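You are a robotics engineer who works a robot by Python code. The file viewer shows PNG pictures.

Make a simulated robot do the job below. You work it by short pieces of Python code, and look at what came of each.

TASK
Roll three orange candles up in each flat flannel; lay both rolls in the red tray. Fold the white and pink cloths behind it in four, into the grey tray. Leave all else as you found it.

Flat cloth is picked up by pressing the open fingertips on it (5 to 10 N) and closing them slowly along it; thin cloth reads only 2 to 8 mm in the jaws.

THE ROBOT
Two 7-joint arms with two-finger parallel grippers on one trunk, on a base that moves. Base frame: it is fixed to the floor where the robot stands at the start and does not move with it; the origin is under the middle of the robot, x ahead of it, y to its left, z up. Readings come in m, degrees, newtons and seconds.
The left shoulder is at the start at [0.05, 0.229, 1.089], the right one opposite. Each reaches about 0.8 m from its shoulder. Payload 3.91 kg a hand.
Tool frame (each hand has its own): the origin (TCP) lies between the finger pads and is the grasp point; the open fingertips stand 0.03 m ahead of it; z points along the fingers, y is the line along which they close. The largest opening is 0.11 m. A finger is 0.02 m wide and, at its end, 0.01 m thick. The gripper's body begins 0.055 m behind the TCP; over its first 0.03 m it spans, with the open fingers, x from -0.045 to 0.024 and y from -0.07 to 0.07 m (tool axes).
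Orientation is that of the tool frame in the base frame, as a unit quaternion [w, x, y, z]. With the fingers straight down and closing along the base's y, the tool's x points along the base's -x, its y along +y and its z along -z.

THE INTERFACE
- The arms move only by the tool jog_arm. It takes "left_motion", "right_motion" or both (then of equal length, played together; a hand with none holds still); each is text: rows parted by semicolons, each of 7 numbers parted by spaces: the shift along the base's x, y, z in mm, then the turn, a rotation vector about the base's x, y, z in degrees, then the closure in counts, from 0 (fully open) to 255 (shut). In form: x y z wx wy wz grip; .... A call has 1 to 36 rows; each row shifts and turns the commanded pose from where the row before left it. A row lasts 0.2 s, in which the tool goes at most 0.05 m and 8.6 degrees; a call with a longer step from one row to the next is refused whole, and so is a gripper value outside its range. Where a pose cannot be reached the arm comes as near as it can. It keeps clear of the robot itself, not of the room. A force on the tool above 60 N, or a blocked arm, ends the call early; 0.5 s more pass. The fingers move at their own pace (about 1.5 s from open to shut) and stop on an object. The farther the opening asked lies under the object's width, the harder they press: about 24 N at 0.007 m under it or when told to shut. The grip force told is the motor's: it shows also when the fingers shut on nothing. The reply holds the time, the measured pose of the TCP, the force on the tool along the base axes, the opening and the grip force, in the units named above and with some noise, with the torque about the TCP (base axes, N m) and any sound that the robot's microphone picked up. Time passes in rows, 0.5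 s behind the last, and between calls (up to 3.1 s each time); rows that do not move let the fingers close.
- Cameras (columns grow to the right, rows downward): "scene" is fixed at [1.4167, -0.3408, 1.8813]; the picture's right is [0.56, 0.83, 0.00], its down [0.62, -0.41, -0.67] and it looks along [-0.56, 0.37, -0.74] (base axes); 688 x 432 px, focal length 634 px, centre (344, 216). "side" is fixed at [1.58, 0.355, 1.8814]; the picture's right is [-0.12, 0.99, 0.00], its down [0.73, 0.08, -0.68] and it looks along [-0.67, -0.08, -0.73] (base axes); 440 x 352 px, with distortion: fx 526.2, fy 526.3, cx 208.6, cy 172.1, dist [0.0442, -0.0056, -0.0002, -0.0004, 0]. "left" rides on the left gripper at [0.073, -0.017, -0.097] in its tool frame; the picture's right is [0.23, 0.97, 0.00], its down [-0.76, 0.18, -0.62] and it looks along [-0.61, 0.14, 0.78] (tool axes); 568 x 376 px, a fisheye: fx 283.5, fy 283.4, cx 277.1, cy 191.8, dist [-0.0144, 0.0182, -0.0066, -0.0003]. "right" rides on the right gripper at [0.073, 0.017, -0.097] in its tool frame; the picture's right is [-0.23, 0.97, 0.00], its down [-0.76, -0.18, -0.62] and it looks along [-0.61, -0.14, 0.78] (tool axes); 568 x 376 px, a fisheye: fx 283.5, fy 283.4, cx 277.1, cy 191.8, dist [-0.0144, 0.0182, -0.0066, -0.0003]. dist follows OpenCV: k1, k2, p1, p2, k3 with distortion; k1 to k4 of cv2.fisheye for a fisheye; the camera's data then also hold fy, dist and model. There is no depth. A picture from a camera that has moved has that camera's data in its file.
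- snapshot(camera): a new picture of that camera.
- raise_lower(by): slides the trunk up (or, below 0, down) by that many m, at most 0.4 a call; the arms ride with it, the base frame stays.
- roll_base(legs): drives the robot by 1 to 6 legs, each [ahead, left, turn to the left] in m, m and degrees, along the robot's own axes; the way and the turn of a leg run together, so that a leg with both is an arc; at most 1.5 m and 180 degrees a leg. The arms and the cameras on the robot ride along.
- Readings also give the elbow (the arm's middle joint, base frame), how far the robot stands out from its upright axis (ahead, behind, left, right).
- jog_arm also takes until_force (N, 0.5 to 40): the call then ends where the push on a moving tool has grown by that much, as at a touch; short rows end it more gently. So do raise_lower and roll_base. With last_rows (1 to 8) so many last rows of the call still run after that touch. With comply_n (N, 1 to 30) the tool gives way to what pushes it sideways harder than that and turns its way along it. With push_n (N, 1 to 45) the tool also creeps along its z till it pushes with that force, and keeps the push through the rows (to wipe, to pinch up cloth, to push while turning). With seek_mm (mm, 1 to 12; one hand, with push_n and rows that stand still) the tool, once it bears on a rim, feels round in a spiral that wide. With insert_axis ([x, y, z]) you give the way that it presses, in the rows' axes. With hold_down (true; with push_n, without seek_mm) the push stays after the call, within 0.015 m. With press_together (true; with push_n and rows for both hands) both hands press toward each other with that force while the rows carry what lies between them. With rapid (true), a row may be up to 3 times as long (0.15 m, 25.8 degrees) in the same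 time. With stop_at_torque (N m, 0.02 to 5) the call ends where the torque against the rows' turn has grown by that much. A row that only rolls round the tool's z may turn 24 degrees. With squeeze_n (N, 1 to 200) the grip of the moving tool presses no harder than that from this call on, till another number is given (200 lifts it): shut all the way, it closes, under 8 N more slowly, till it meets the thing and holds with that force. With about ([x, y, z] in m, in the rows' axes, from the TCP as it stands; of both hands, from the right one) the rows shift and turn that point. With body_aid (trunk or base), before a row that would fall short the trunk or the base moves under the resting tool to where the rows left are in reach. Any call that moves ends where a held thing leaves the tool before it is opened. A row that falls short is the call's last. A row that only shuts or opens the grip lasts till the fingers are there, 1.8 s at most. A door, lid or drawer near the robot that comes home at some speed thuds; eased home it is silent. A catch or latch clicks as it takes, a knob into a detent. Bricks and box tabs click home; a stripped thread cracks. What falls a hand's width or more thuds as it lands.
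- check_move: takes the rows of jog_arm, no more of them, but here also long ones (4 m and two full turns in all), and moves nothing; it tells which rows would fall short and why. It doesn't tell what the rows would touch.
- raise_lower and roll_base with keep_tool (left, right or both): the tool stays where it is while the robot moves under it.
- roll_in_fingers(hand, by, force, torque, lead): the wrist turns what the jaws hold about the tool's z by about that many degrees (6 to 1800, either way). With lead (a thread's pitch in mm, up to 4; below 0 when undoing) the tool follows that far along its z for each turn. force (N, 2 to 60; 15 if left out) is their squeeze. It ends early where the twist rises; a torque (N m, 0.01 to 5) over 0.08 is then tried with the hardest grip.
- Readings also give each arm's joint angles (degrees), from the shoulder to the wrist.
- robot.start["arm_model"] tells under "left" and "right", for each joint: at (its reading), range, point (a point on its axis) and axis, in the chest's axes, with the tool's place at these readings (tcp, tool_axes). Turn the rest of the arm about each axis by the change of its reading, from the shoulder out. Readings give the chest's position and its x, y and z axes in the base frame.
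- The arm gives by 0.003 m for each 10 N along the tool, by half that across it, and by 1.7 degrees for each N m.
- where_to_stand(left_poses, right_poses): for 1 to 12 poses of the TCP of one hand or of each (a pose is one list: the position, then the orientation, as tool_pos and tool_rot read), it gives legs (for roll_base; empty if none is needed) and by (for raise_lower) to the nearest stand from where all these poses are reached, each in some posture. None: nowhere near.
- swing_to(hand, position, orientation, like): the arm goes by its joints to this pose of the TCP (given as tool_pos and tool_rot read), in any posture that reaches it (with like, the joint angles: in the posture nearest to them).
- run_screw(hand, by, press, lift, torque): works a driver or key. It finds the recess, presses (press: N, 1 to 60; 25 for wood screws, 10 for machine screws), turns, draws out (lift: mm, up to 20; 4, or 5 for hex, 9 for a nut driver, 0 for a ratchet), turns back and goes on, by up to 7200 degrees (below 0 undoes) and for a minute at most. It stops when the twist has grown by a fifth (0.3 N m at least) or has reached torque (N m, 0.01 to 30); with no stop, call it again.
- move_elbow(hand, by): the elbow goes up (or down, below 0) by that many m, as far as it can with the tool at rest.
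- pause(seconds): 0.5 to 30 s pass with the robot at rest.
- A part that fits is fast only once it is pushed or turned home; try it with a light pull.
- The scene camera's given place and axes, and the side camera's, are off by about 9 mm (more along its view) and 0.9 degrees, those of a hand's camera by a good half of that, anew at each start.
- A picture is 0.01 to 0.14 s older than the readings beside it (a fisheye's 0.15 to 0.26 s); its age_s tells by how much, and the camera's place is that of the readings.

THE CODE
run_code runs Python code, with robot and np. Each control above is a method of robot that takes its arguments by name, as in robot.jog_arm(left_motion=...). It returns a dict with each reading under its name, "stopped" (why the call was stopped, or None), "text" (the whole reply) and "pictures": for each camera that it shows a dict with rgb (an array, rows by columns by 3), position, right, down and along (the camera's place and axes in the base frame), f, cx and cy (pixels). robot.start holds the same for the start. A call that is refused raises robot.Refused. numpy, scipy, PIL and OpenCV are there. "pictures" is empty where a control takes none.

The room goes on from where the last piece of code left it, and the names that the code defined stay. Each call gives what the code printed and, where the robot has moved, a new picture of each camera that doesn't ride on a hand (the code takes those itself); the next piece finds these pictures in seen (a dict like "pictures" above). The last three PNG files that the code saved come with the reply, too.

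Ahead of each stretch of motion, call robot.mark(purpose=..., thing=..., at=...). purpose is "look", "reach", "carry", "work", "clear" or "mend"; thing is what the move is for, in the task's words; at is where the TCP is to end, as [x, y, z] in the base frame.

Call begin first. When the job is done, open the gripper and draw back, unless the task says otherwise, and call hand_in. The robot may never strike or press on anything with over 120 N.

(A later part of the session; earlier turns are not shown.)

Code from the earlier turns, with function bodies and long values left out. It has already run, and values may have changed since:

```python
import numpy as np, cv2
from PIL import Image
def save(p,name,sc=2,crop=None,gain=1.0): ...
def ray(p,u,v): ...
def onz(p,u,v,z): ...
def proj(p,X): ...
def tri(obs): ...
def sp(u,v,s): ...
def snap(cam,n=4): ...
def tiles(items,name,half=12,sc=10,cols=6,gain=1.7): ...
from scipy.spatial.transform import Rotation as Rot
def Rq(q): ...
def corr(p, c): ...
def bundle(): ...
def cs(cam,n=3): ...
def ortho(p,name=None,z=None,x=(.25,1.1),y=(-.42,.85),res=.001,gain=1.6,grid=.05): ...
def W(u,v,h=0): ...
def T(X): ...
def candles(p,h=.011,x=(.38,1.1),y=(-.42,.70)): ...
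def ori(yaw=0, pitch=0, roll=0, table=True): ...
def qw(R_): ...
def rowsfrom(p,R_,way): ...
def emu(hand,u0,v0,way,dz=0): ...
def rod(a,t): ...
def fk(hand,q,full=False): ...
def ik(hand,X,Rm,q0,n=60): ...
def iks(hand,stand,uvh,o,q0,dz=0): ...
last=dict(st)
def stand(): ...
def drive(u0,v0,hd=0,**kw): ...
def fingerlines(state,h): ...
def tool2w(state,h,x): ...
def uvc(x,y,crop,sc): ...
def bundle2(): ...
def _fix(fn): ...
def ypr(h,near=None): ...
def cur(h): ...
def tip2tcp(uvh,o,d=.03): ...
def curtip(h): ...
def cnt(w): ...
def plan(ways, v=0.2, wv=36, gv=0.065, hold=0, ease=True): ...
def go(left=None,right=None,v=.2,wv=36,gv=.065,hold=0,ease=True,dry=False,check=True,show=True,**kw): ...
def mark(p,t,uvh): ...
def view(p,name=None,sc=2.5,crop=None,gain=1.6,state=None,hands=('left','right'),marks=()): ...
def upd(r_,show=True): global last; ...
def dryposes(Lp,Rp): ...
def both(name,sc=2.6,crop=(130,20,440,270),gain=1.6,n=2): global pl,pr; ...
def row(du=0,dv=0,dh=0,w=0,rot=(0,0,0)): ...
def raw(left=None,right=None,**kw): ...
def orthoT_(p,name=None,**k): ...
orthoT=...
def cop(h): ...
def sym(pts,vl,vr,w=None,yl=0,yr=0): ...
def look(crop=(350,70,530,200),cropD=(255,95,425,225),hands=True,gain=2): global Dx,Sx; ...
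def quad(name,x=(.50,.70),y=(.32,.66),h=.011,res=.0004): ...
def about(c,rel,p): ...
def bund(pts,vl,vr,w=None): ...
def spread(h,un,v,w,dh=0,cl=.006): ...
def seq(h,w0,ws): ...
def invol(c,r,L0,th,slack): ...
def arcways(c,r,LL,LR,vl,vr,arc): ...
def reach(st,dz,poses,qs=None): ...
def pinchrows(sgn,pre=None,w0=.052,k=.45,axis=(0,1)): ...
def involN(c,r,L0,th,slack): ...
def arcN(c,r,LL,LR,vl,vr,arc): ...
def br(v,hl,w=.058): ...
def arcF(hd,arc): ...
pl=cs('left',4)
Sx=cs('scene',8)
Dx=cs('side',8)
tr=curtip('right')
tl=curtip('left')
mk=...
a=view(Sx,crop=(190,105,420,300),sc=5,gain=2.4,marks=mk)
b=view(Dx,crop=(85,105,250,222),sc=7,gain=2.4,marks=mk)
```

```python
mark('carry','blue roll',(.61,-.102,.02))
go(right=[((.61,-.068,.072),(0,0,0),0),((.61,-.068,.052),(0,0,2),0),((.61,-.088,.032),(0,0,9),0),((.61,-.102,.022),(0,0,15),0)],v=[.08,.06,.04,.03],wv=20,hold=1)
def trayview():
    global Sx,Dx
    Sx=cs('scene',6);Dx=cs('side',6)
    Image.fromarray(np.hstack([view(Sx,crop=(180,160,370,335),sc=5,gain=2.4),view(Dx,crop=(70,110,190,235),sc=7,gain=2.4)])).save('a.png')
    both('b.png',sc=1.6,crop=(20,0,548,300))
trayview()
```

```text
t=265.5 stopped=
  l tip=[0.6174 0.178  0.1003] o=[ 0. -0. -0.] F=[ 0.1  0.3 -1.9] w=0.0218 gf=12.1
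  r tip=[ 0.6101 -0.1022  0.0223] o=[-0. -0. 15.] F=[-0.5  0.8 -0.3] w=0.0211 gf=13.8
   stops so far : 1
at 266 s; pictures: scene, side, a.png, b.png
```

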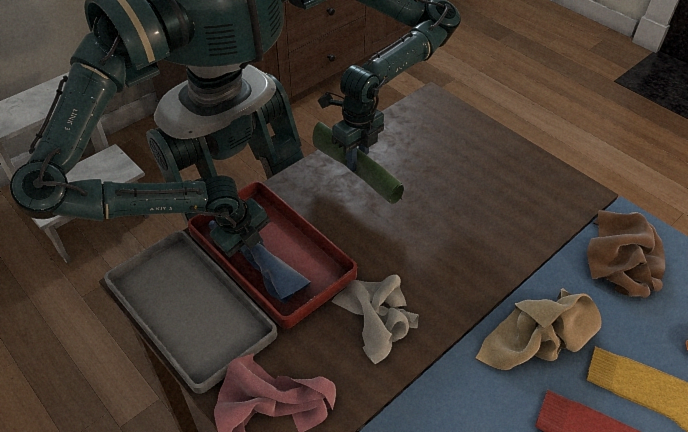

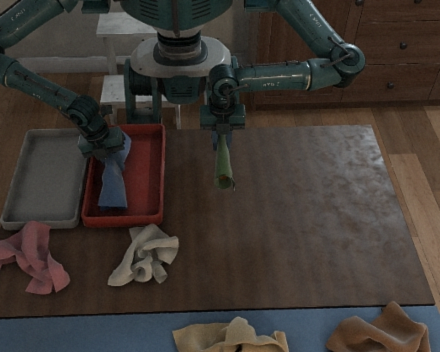

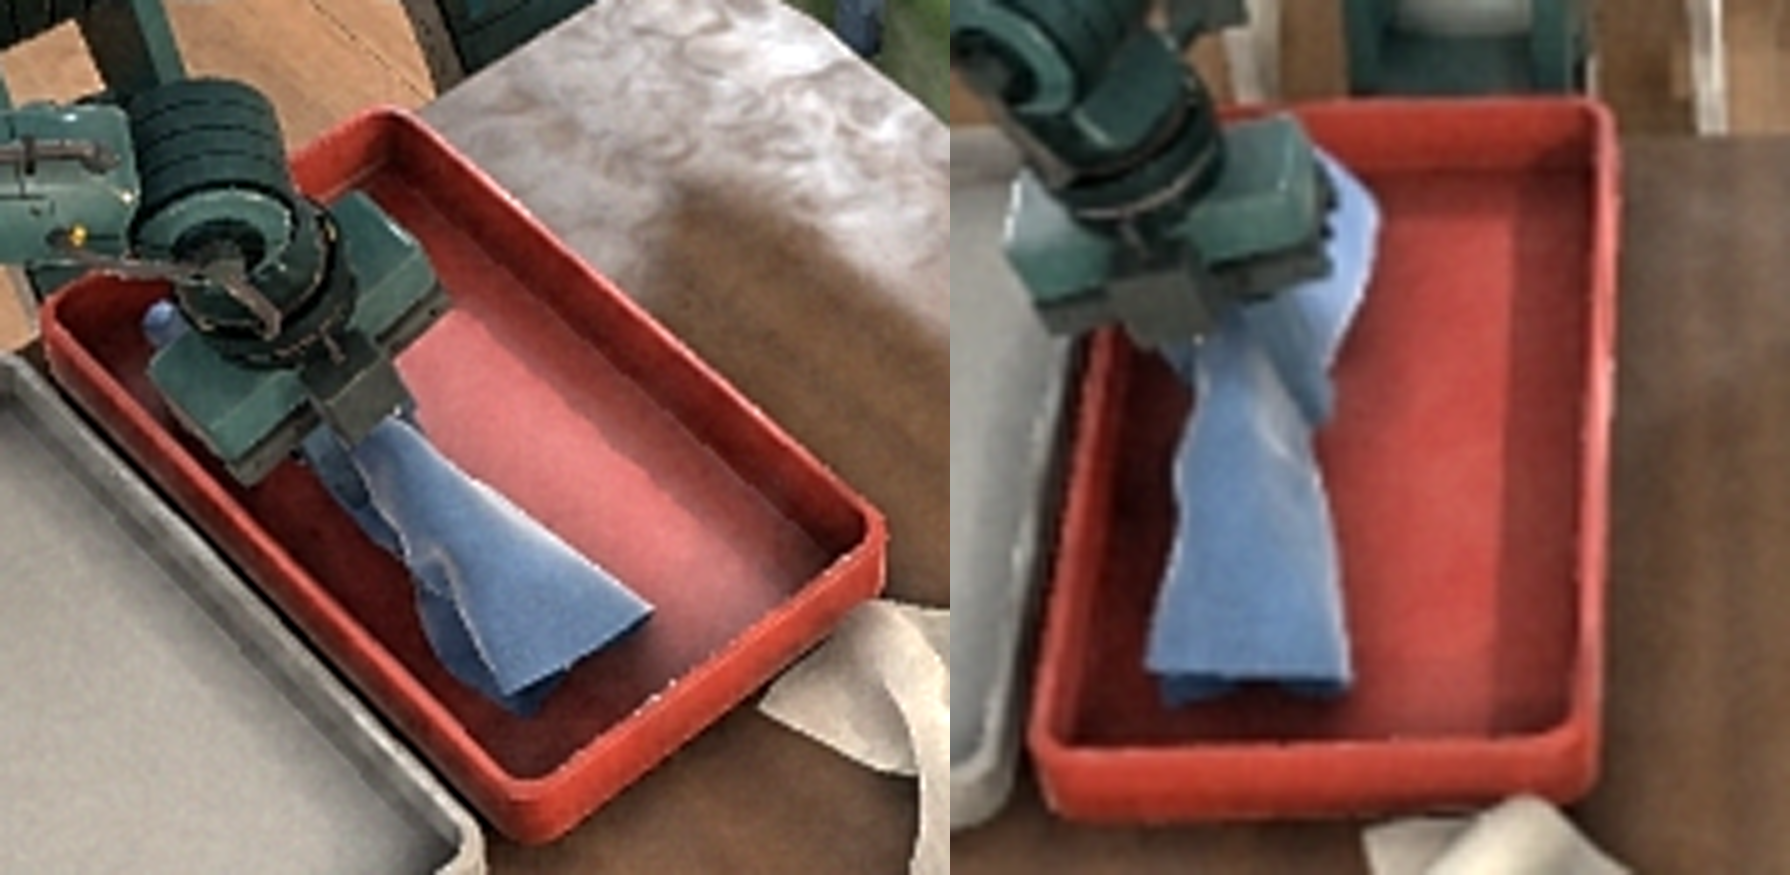

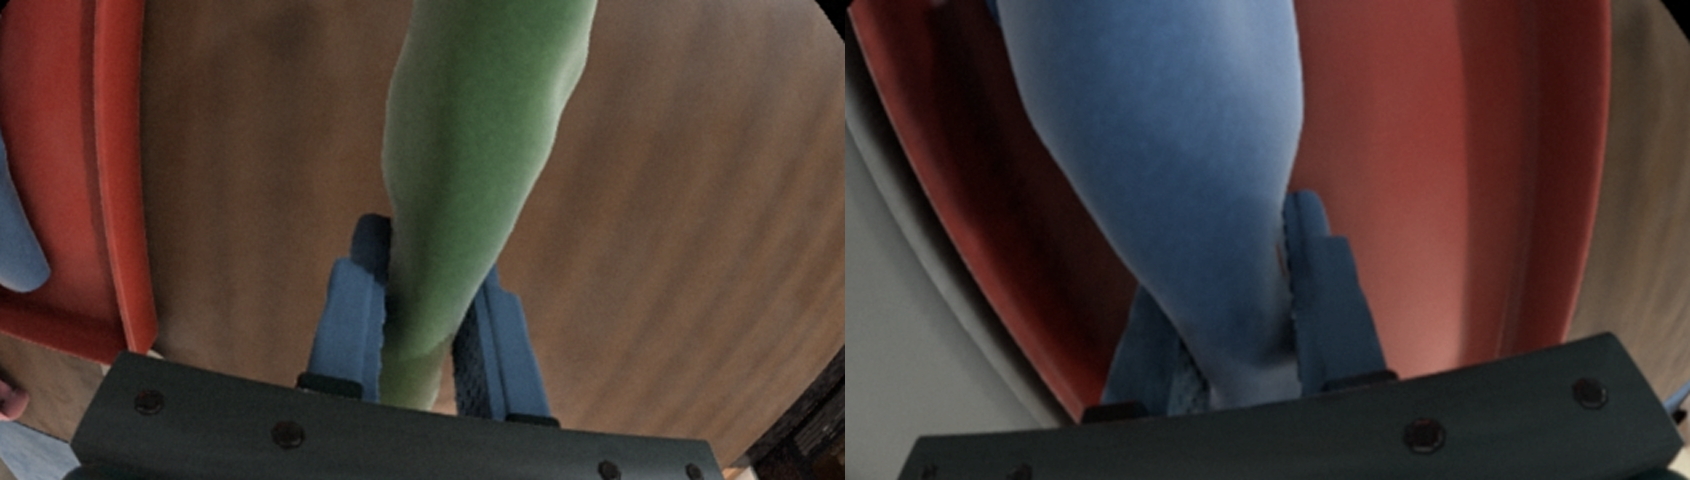

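```python
go(right=[((.61,-.111,.0205),(0,0,15),0)],v=.03,ease=False)
mark('clear','blue roll',(.61,-.12,.075))
go(right=[((.61,-.116,.022),(0,0,9),.04),((.61,-.120,.026),(0,0,2),.06),((.61,-.120,.075),(0,0,0),.066)],v=[.04,.04,.08],gv=.06,wv=25)
trayview()
```

```text
t=266.4 stopped=
  l tip=[0.6173 0.178  0.1004] o=[ 0. -0. -0.] F=[ 0.   0.4 -1.9] w=0.0218 gf=13.4
  r tip=[ 0.6103 -0.1109  0.0218] o=[ 0.  0. 15.] F=[-0.4  1.7  2.9] w=0.0211 gf=14.3
   stops so far : 1
t=269.6 stopped=
  l tip=[0.6174 0.1779 0.1004] o=[ 0. -0. -0.] F=[-0.1  0.4 -1.8] w=0.0218 gf=12.8
  r tip=[ 0.6092 -0.1215  0.0738] o=[-0. -0. -0.] F=[-0.3  0.3  0.2] w=0.0665 gf=0.1
   stops so far : 1
at 270 s; pictures: scene, side, a.png, b.png
```

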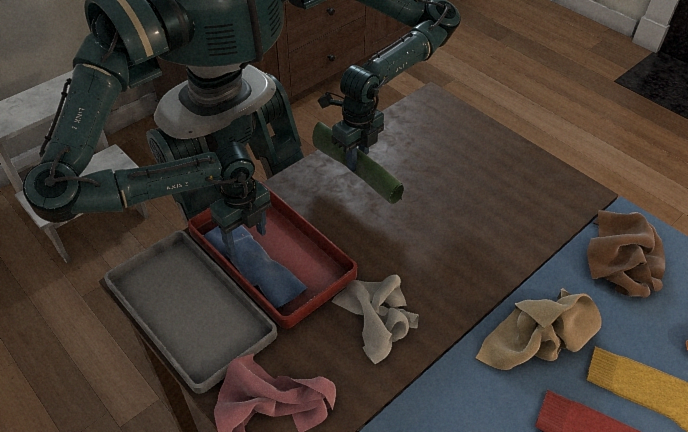

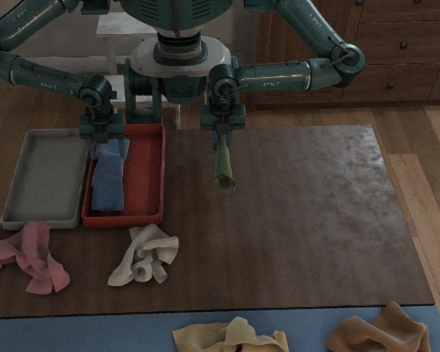

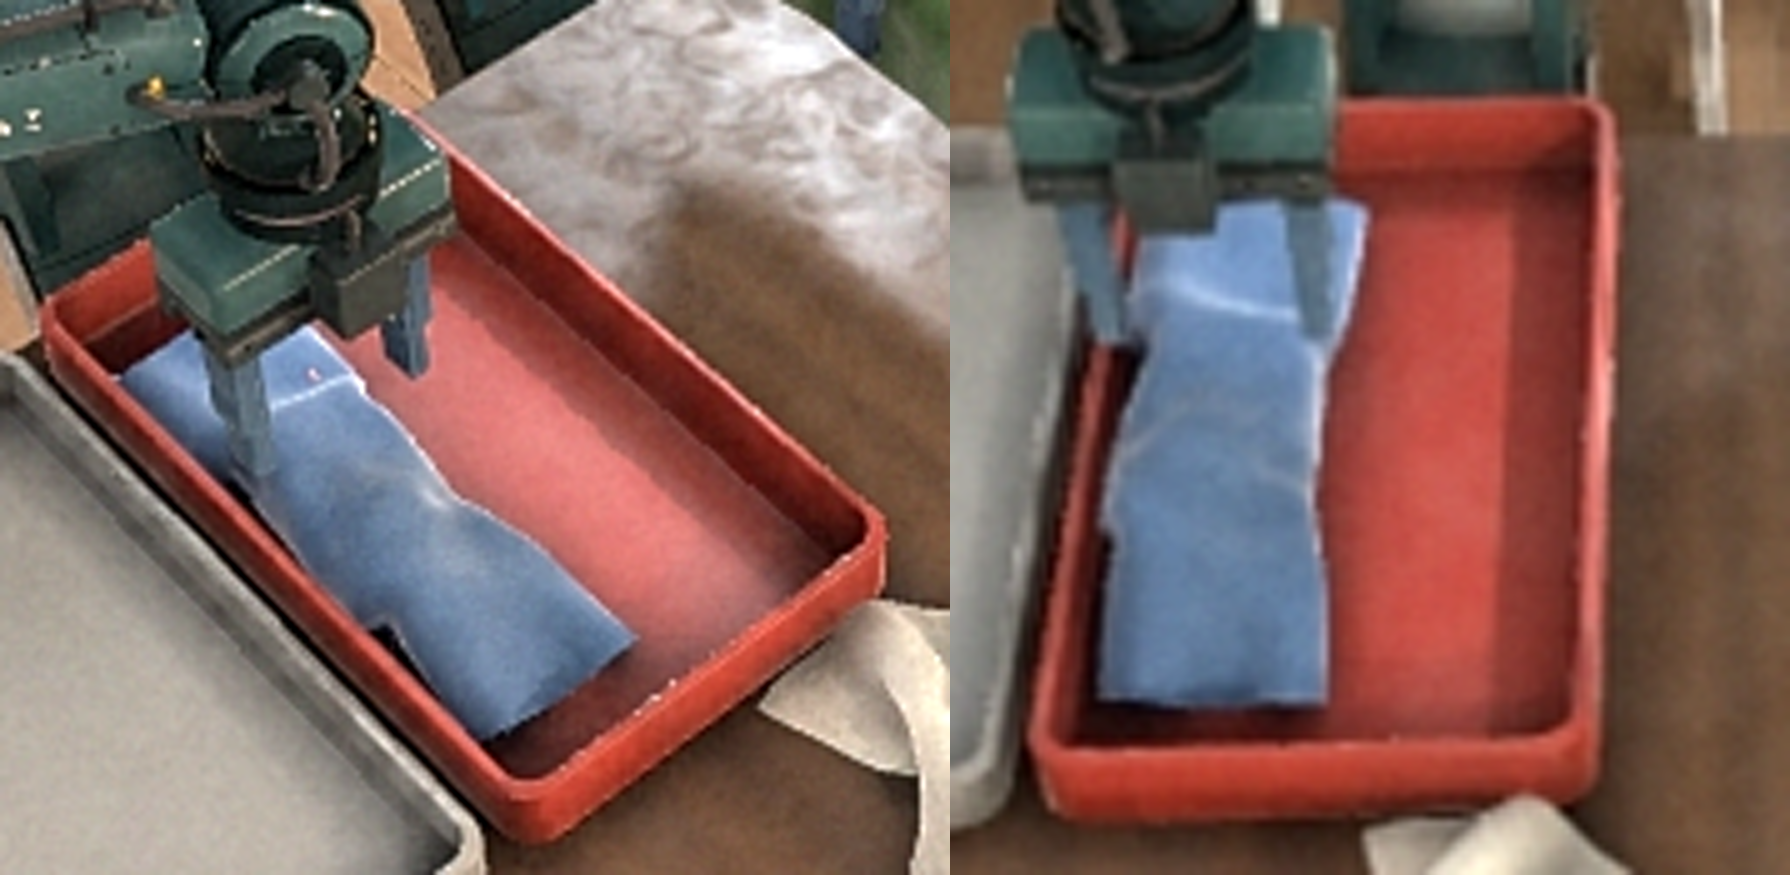

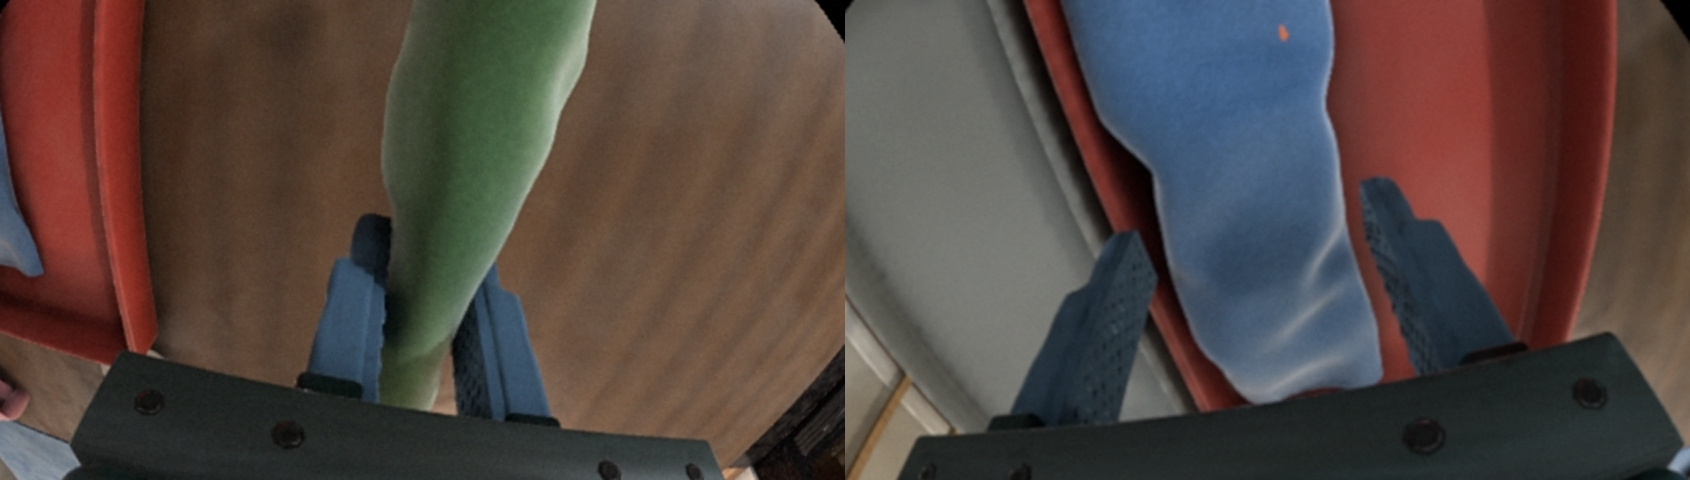

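```python
Sx=cs('scene',10);Dx=cs('side',10)
Image.fromarray(np.hstack([view(Sx,crop=(320,260,435,375),sc=8,gain=1.9),view(Dx,crop=(98,210,190,302),sc=10,gain=1.9)])).save('a.png')
Image.fromarray(np.hstack([view(Sx,crop=(205,330,345,432),sc=7,gain=2.2),view(Dx,crop=(0,205,85,307),sc=7,gain=2.2)])).save('b.png')
ims=[orthoT(p,h=.01,x=(.76,1.04),y=(-.42,.12),res=.0006,grid=.02,gain=1.9) for p in (Dx,Sx)]
Image.fromarray(np.hstack(ims)).save('c.png')
```

```text
at 270 s; pictures: a.png, b.png, c.png
```

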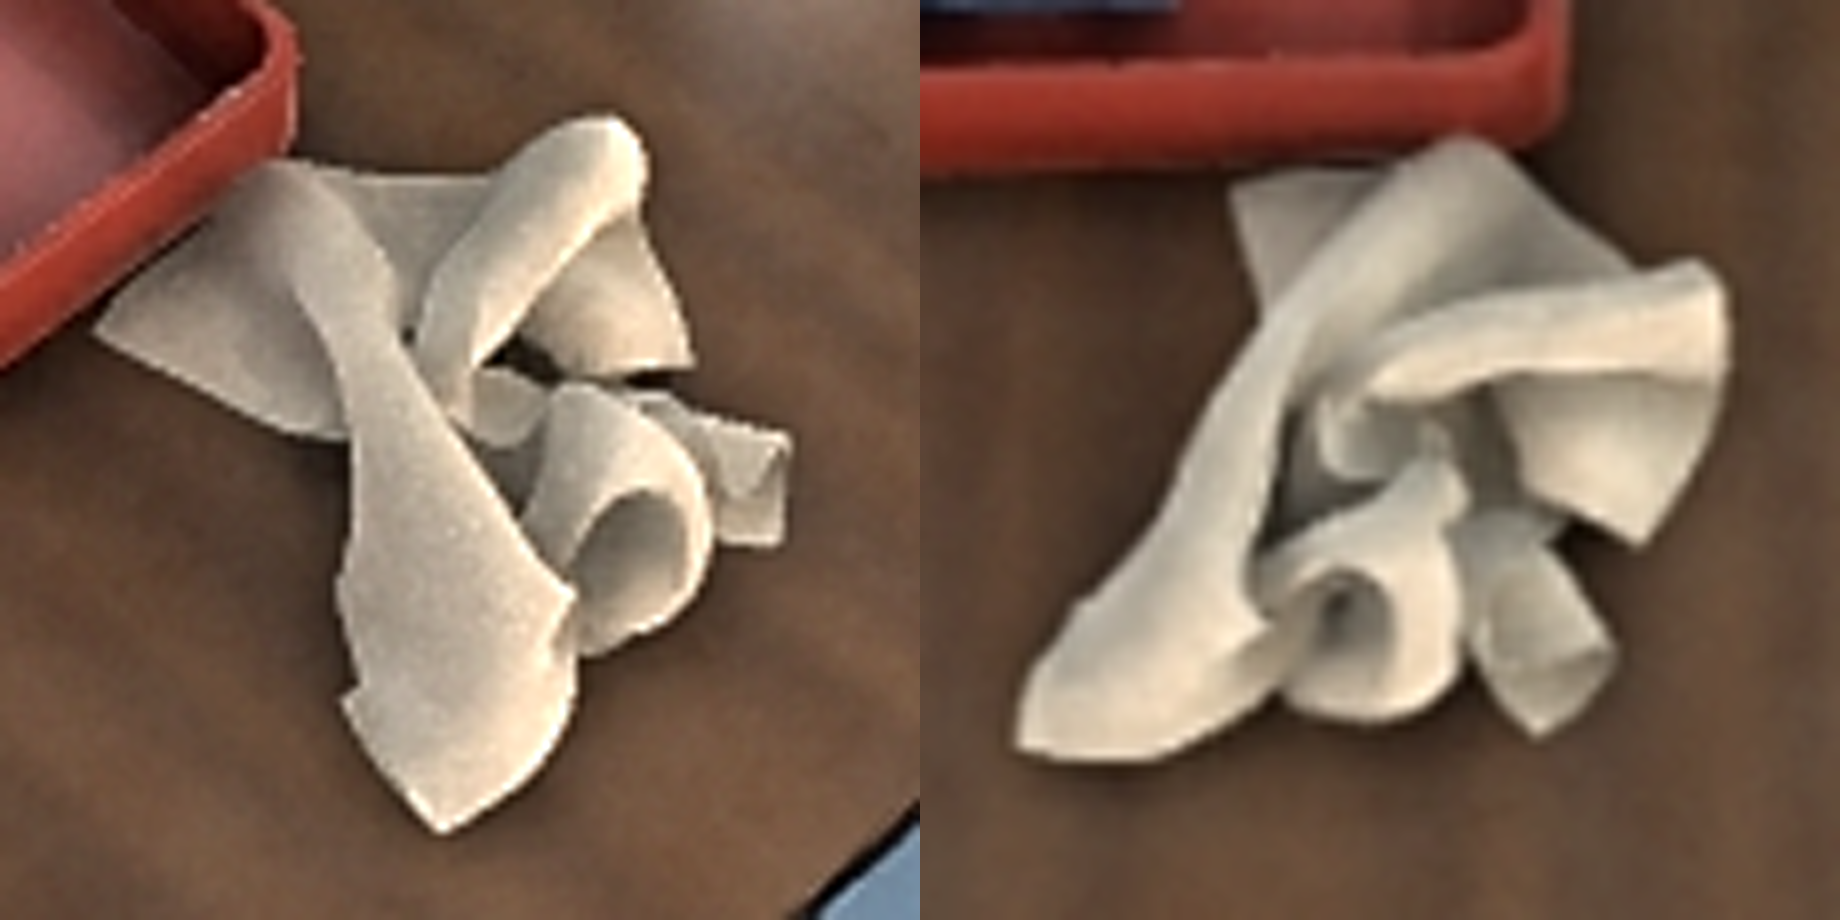

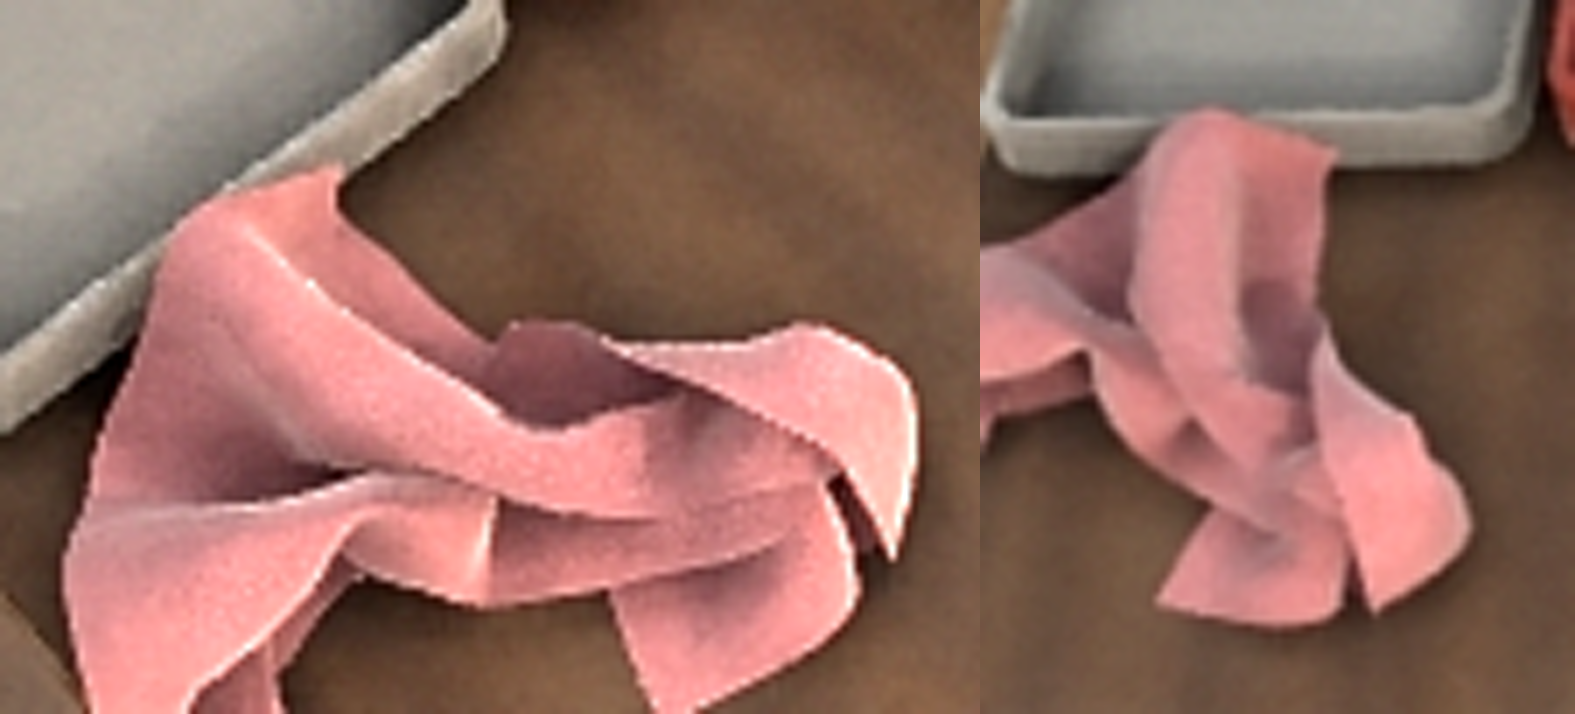

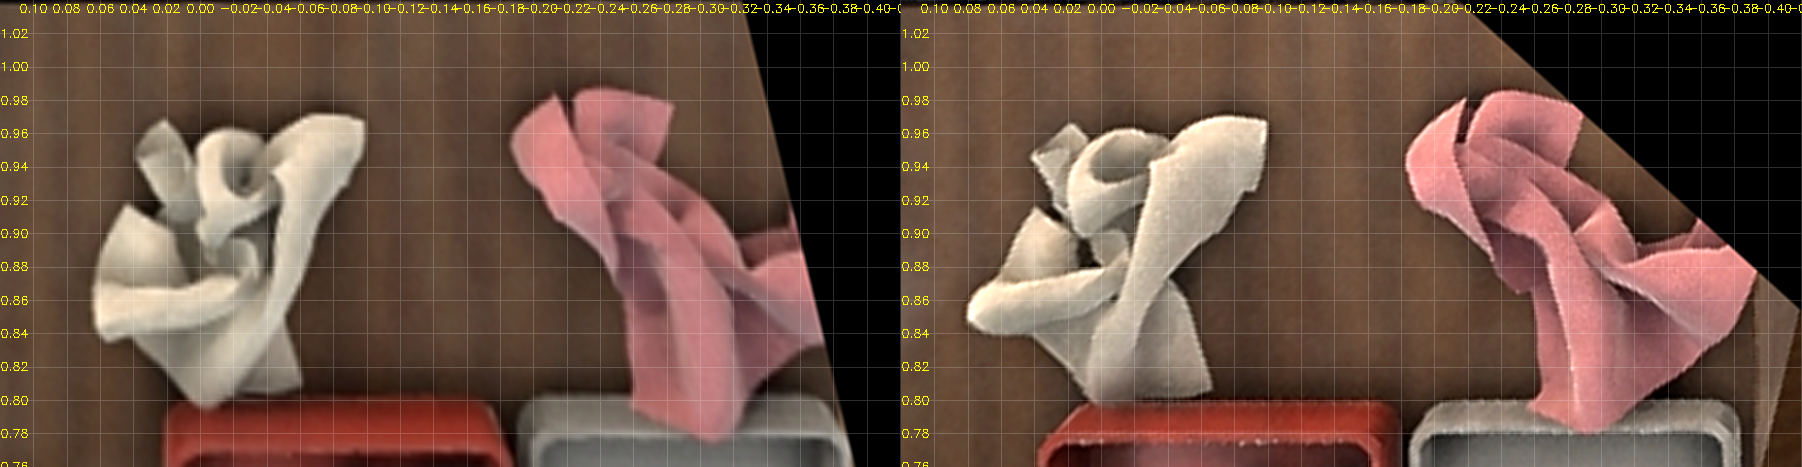

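```python
for n,(a,b) in dict(A=((331.4,301.0),(128.3,228.0)),B=((406.4,305.1),(169.8,264.2)),C=((417.3,327.6),(159.2,283.3)),D=((374.9,363.6),(107.0,284.0))).items():
    X,e=tri([(Sx,*a),(Dx,*b)]); print(n,T(X).round(4),e)
mark('carry','green roll',(.62,-.044,.026))
go(left=[((.62,.10,.10),(0,0,0),0),((.62,-.035,.088),(0,0,0),0),((.62,-.066,.062),(0,0,0),0)],
   right=[((.72,-.19,.12),(8,-5,0),.06),((.86,-.19,.13),(25,-14,0),.05),((.90,-.17,.125),(30,-16,0),.05)],v=[.16,.16,.08])
go(left=[((.62,-.066,.047),(0,0,-2),0),((.62,-.055,.034),(0,0,-9),0),((.62,-.043,.026),(0,0,-15),0)],v=[.05,.04,.03],wv=20,hold=1)
trayview()
```

```text
A [ 0.8037 -0.0631  0.0036] [0.0001, 0.0001]
B [0.913  0.0443 0.0022] [0.0001, 0.0001]
C [0.9652 0.0211 0.0042] [0.0003, 0.0003]
D [ 0.9676 -0.0986  0.0108] [0.0002, 0.0002]
t=272.7 stopped=
  l tip=[ 0.6198 -0.0663  0.0615] o=[-0. -0. -0.] F=[ 0.   0.5 -1.7] w=0.0218 gf=12.7
  r tip=[ 0.9    -0.1692  0.1245] o=[ 30. -16.  -0.] F=[-0.6  0.4  0.1] w=0.0505 gf=0.0
   stops so far : 1
t=274.8 stopped=
  l tip=[ 0.62   -0.0434  0.0272] o=[ -0.   0. -15.] F=[ 0.1 -0.2  1.4] w=0.0217 gf=14.1
  r tip=[ 0.8999 -0.1692  0.1246] o=[ 30. -16.  -0.] F=[-0.5  0.4  0.1] w=0.0505 gf=0.1
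   stops so far : 1
at 275 s; pictures: scene, side, a.png, b.png
```

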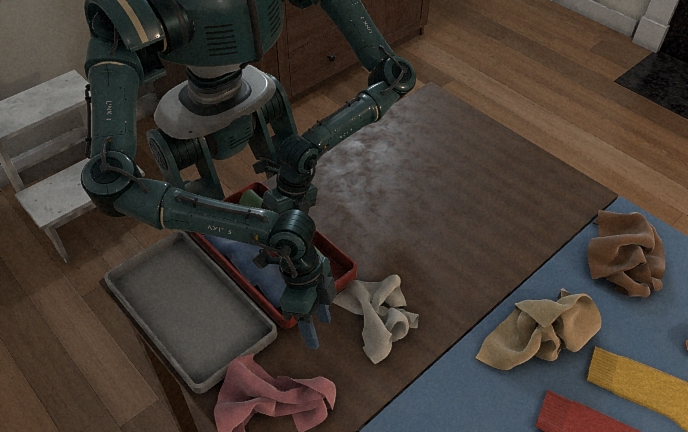

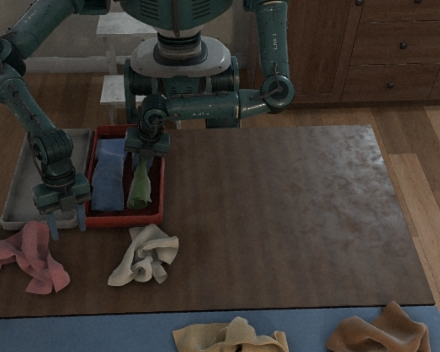

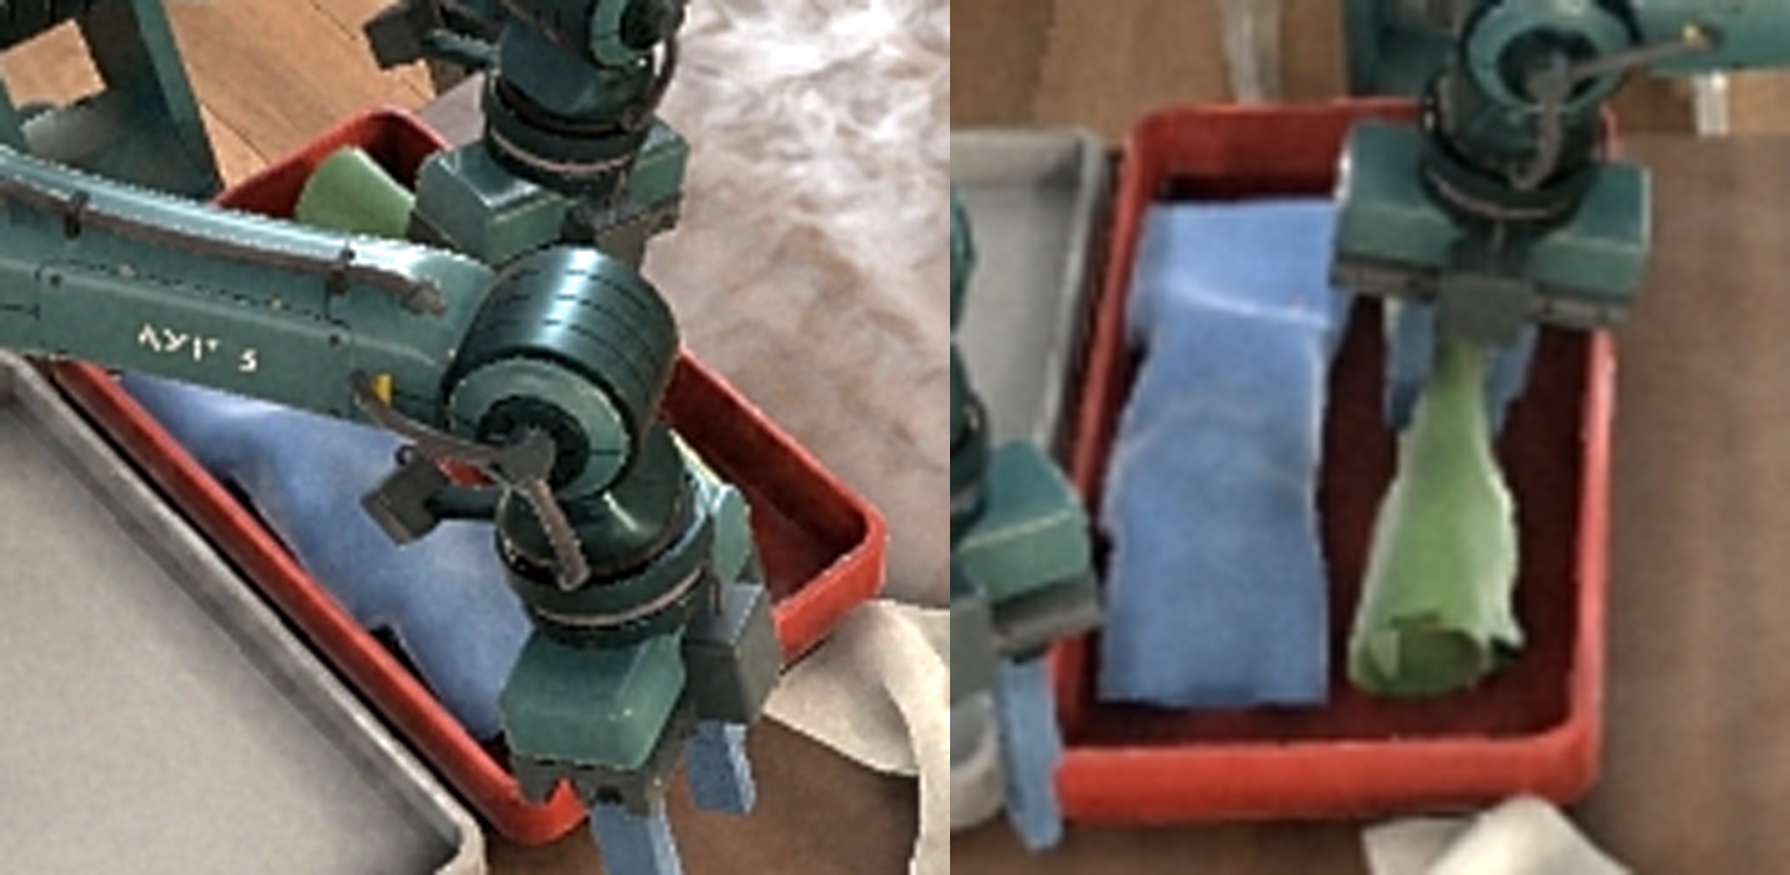

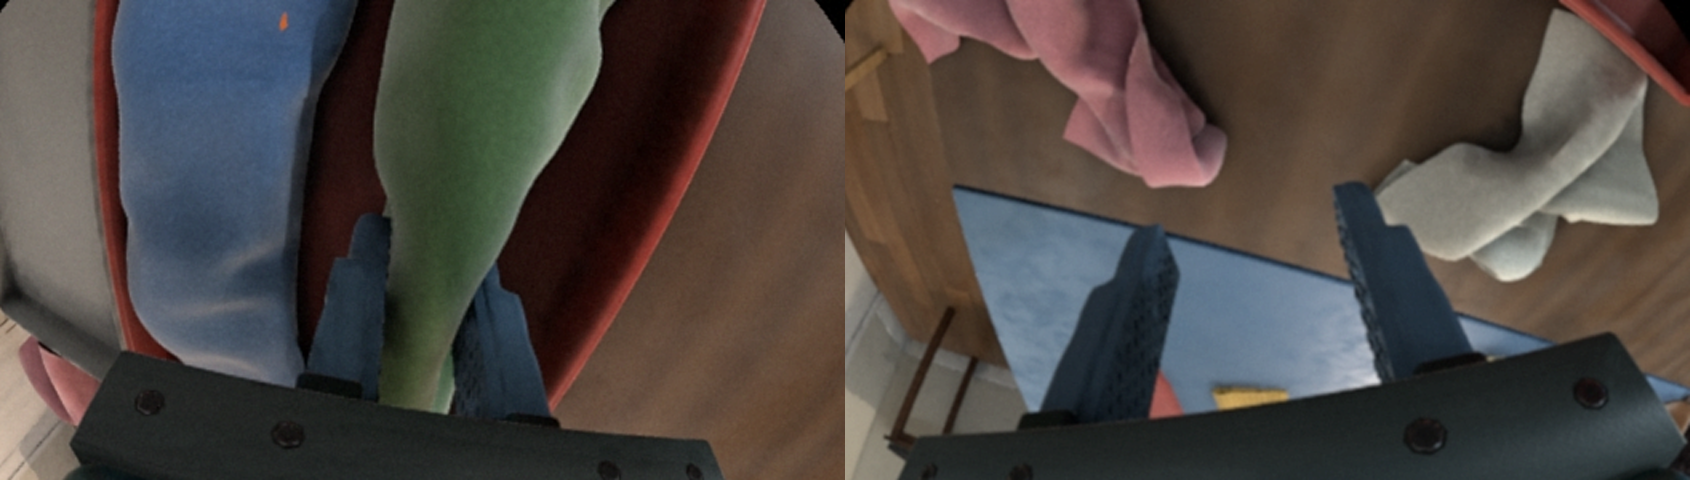

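```python
mark('clear','green roll',(.62,-.036,.09))
go(left=[((.62,-.038,.027),(0,0,-9),.04),((.62,-.036,.029),(0,0,-2),.06),((.62,-.036,.09),(0,0,0),.064)],v=[.04,.04,.09],gv=.06,wv=25)
trayview()
pr=cs('right',5)
view(pr,'c.png',sc=3,crop=(0,0,568,260),gain=1.7);
```

```text
t=277.4 stopped=
  l tip=[ 0.6203 -0.0353  0.0895] o=[ 0. -0.  0.] F=[-0.3  0.4  0.3] w=0.0630 gf=0.0
  r tip=[ 0.8999 -0.1691  0.1246] o=[ 30. -16.  -0.] F=[-0.4  0.3  0.3] w=0.0505 gf=0.0
   stops so far : 1
at 277 s; pictures: scene, side, a.png, b.png, c.png
```

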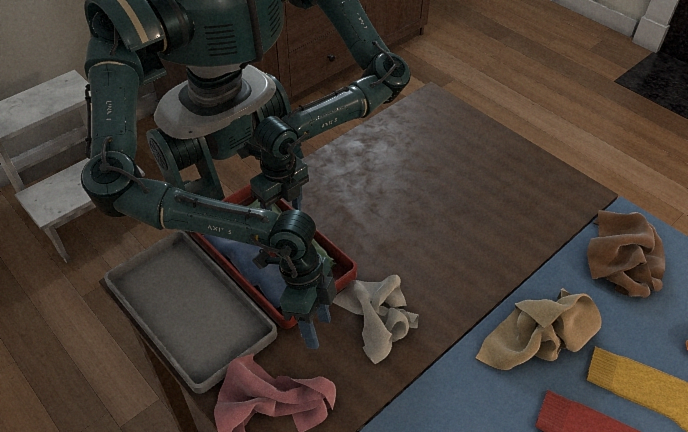

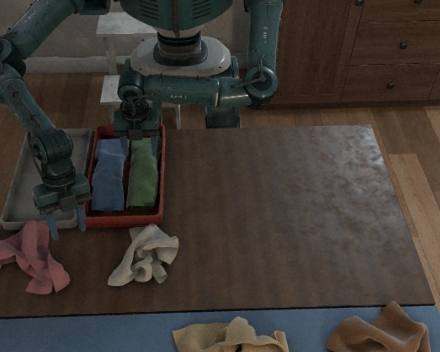

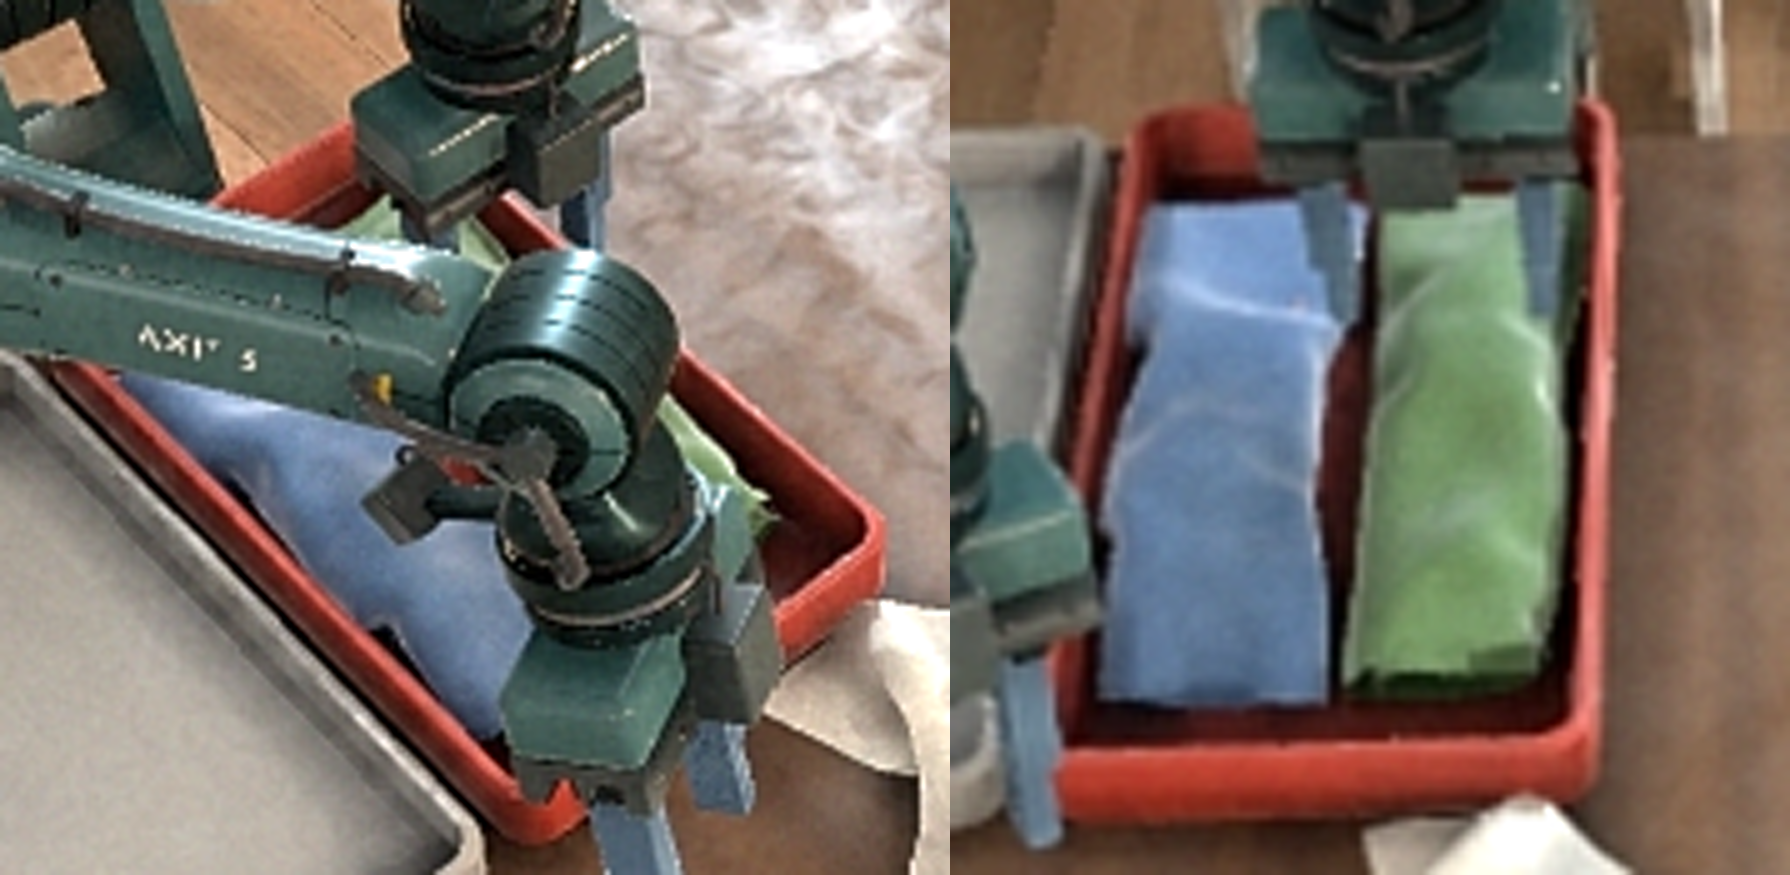

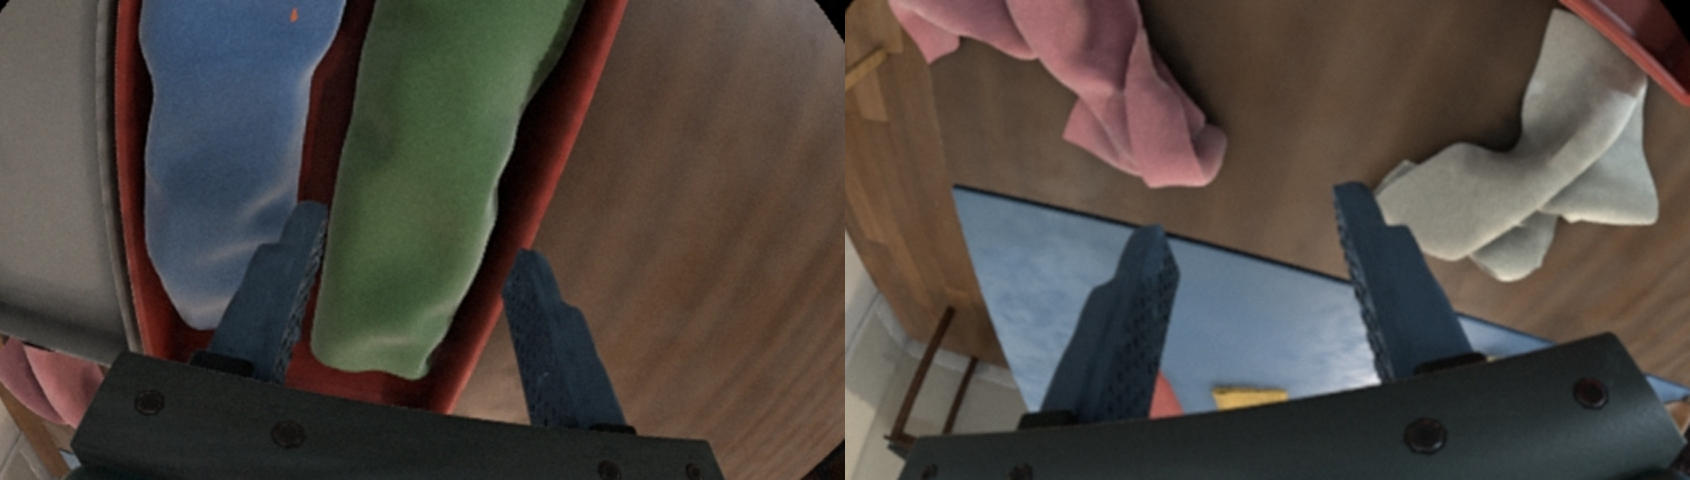

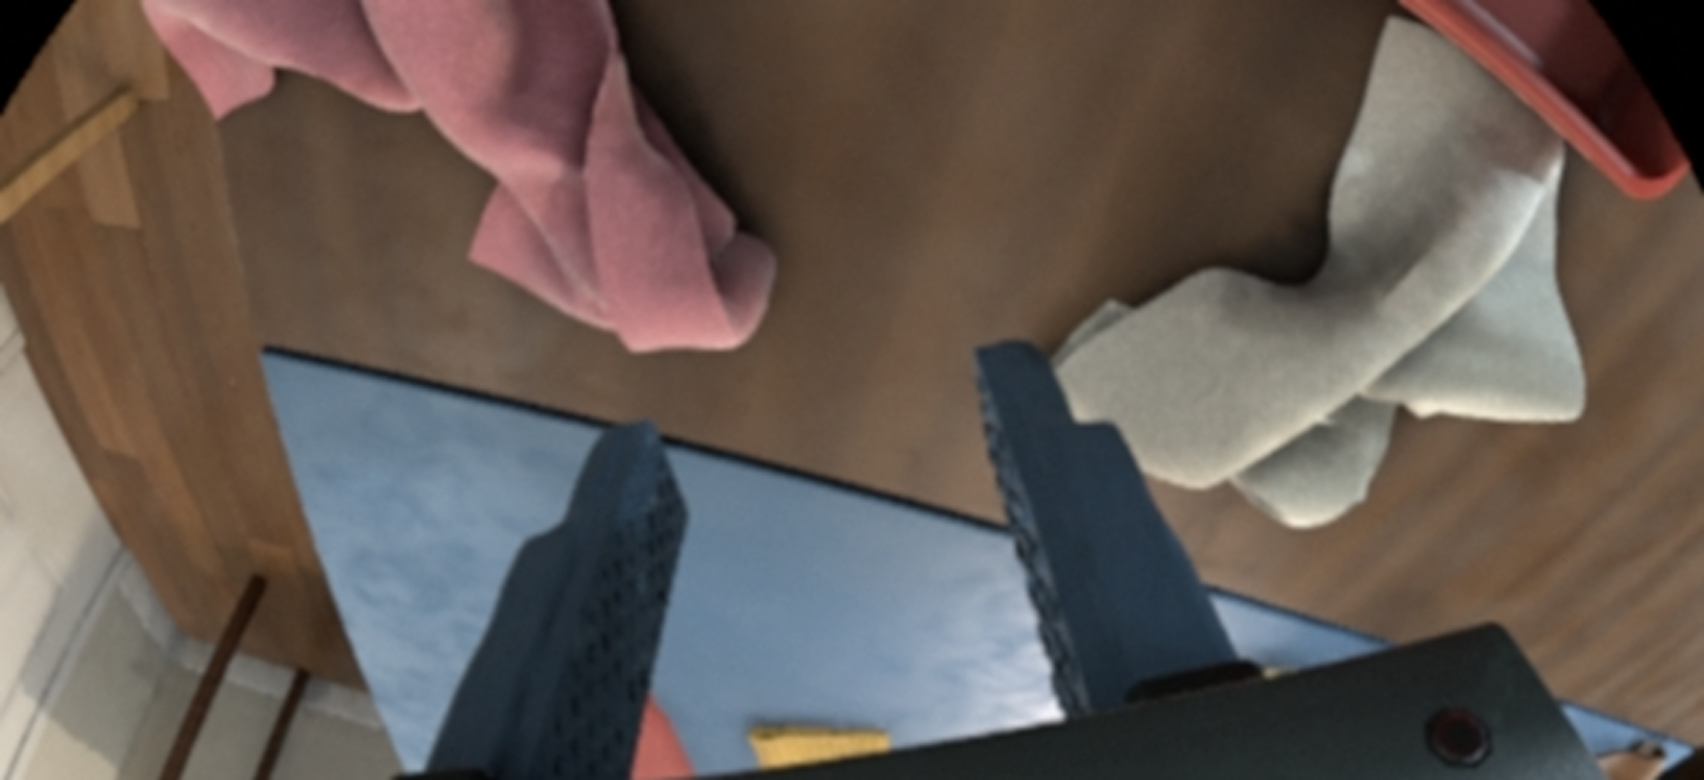

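```python
def oh(yaw,tilt=0,lean=0):
    # yaw, then tilt about the closing axis (- = wrist toward the camera side), lean about the tool's x (+ = -y finger lower)
    M=Rot.from_rotvec([0,0,np.radians(yaw)])*Rot.from_rotvec([0,np.radians(tilt),0])*Rot.from_rotvec([np.radians(lean),0,0])
    p,r_,y=M.as_euler('YXZ',degrees=True); y+=360*np.round((yaw-y)/360); return (y,p,r_)
mark('reach','white cloth',(.90,.03,.06))
go(left=[((.74,0,.14),oh(-12,-8),.05),((.895,.035,.155),oh(-30,-20),.04)],right=[((.85,-.17,.16),(55,-8,0),.05),((.82,-.16,.19),(80,0,0),.05)],v=.2,wv=40)
upd(robot.raise_lower(by=-.095))
def whiteview(cs_=(310,240,470,380),cd=(90,195,230,317)):
    global Sx,Dx
    Sx=cs('scene',6);Dx=cs('side',6)
    a=view(Sx,crop=cs_,sc=6,gain=1.9);b=view(Dx,crop=cd,sc=6,gain=1.9)
    H=max(len(a),len(b)); pad=lambda x:np.pad(x,((0,H-len(x)),(0,0),(0,0)))
    Image.fromarray(np.hstack([pad(a),pad(b)])).save('a.png')
    both('b.png',sc=1.6,crop=(20,0,548,300))
whiteview()
view(pl,'c.png',sc=4,crop=(90,0,450,230),gain=1.6);
```

```text
t=279.7 stopped=
  l tip=[0.8948 0.0349 0.1546] o=[-28. -17. -10.] F=[0.3 0.5 0.5] w=0.0409 gf=0.1
  r tip=[ 0.8205 -0.1598  0.1904] o=[80. -0.  0.] F=[-0.3  0.1  0.2] w=0.0505 gf=0.0
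   stops so far : 1
t=281.3 stopped=
  l tip=[0.8945 0.0353 0.061 ] o=[-28. -18. -10.] F=[-0.2  0.4  0.1] w=0.0409 gf=0.1
  r tip=[ 0.8202 -0.1598  0.0954] o=[80. -0.  0.] F=[-0.6  0.3  0.1] w=0.0505 gf=0.0
   stops so far : 1
at 281 s; pictures: scene, side, a.png, b.png, c.png
```

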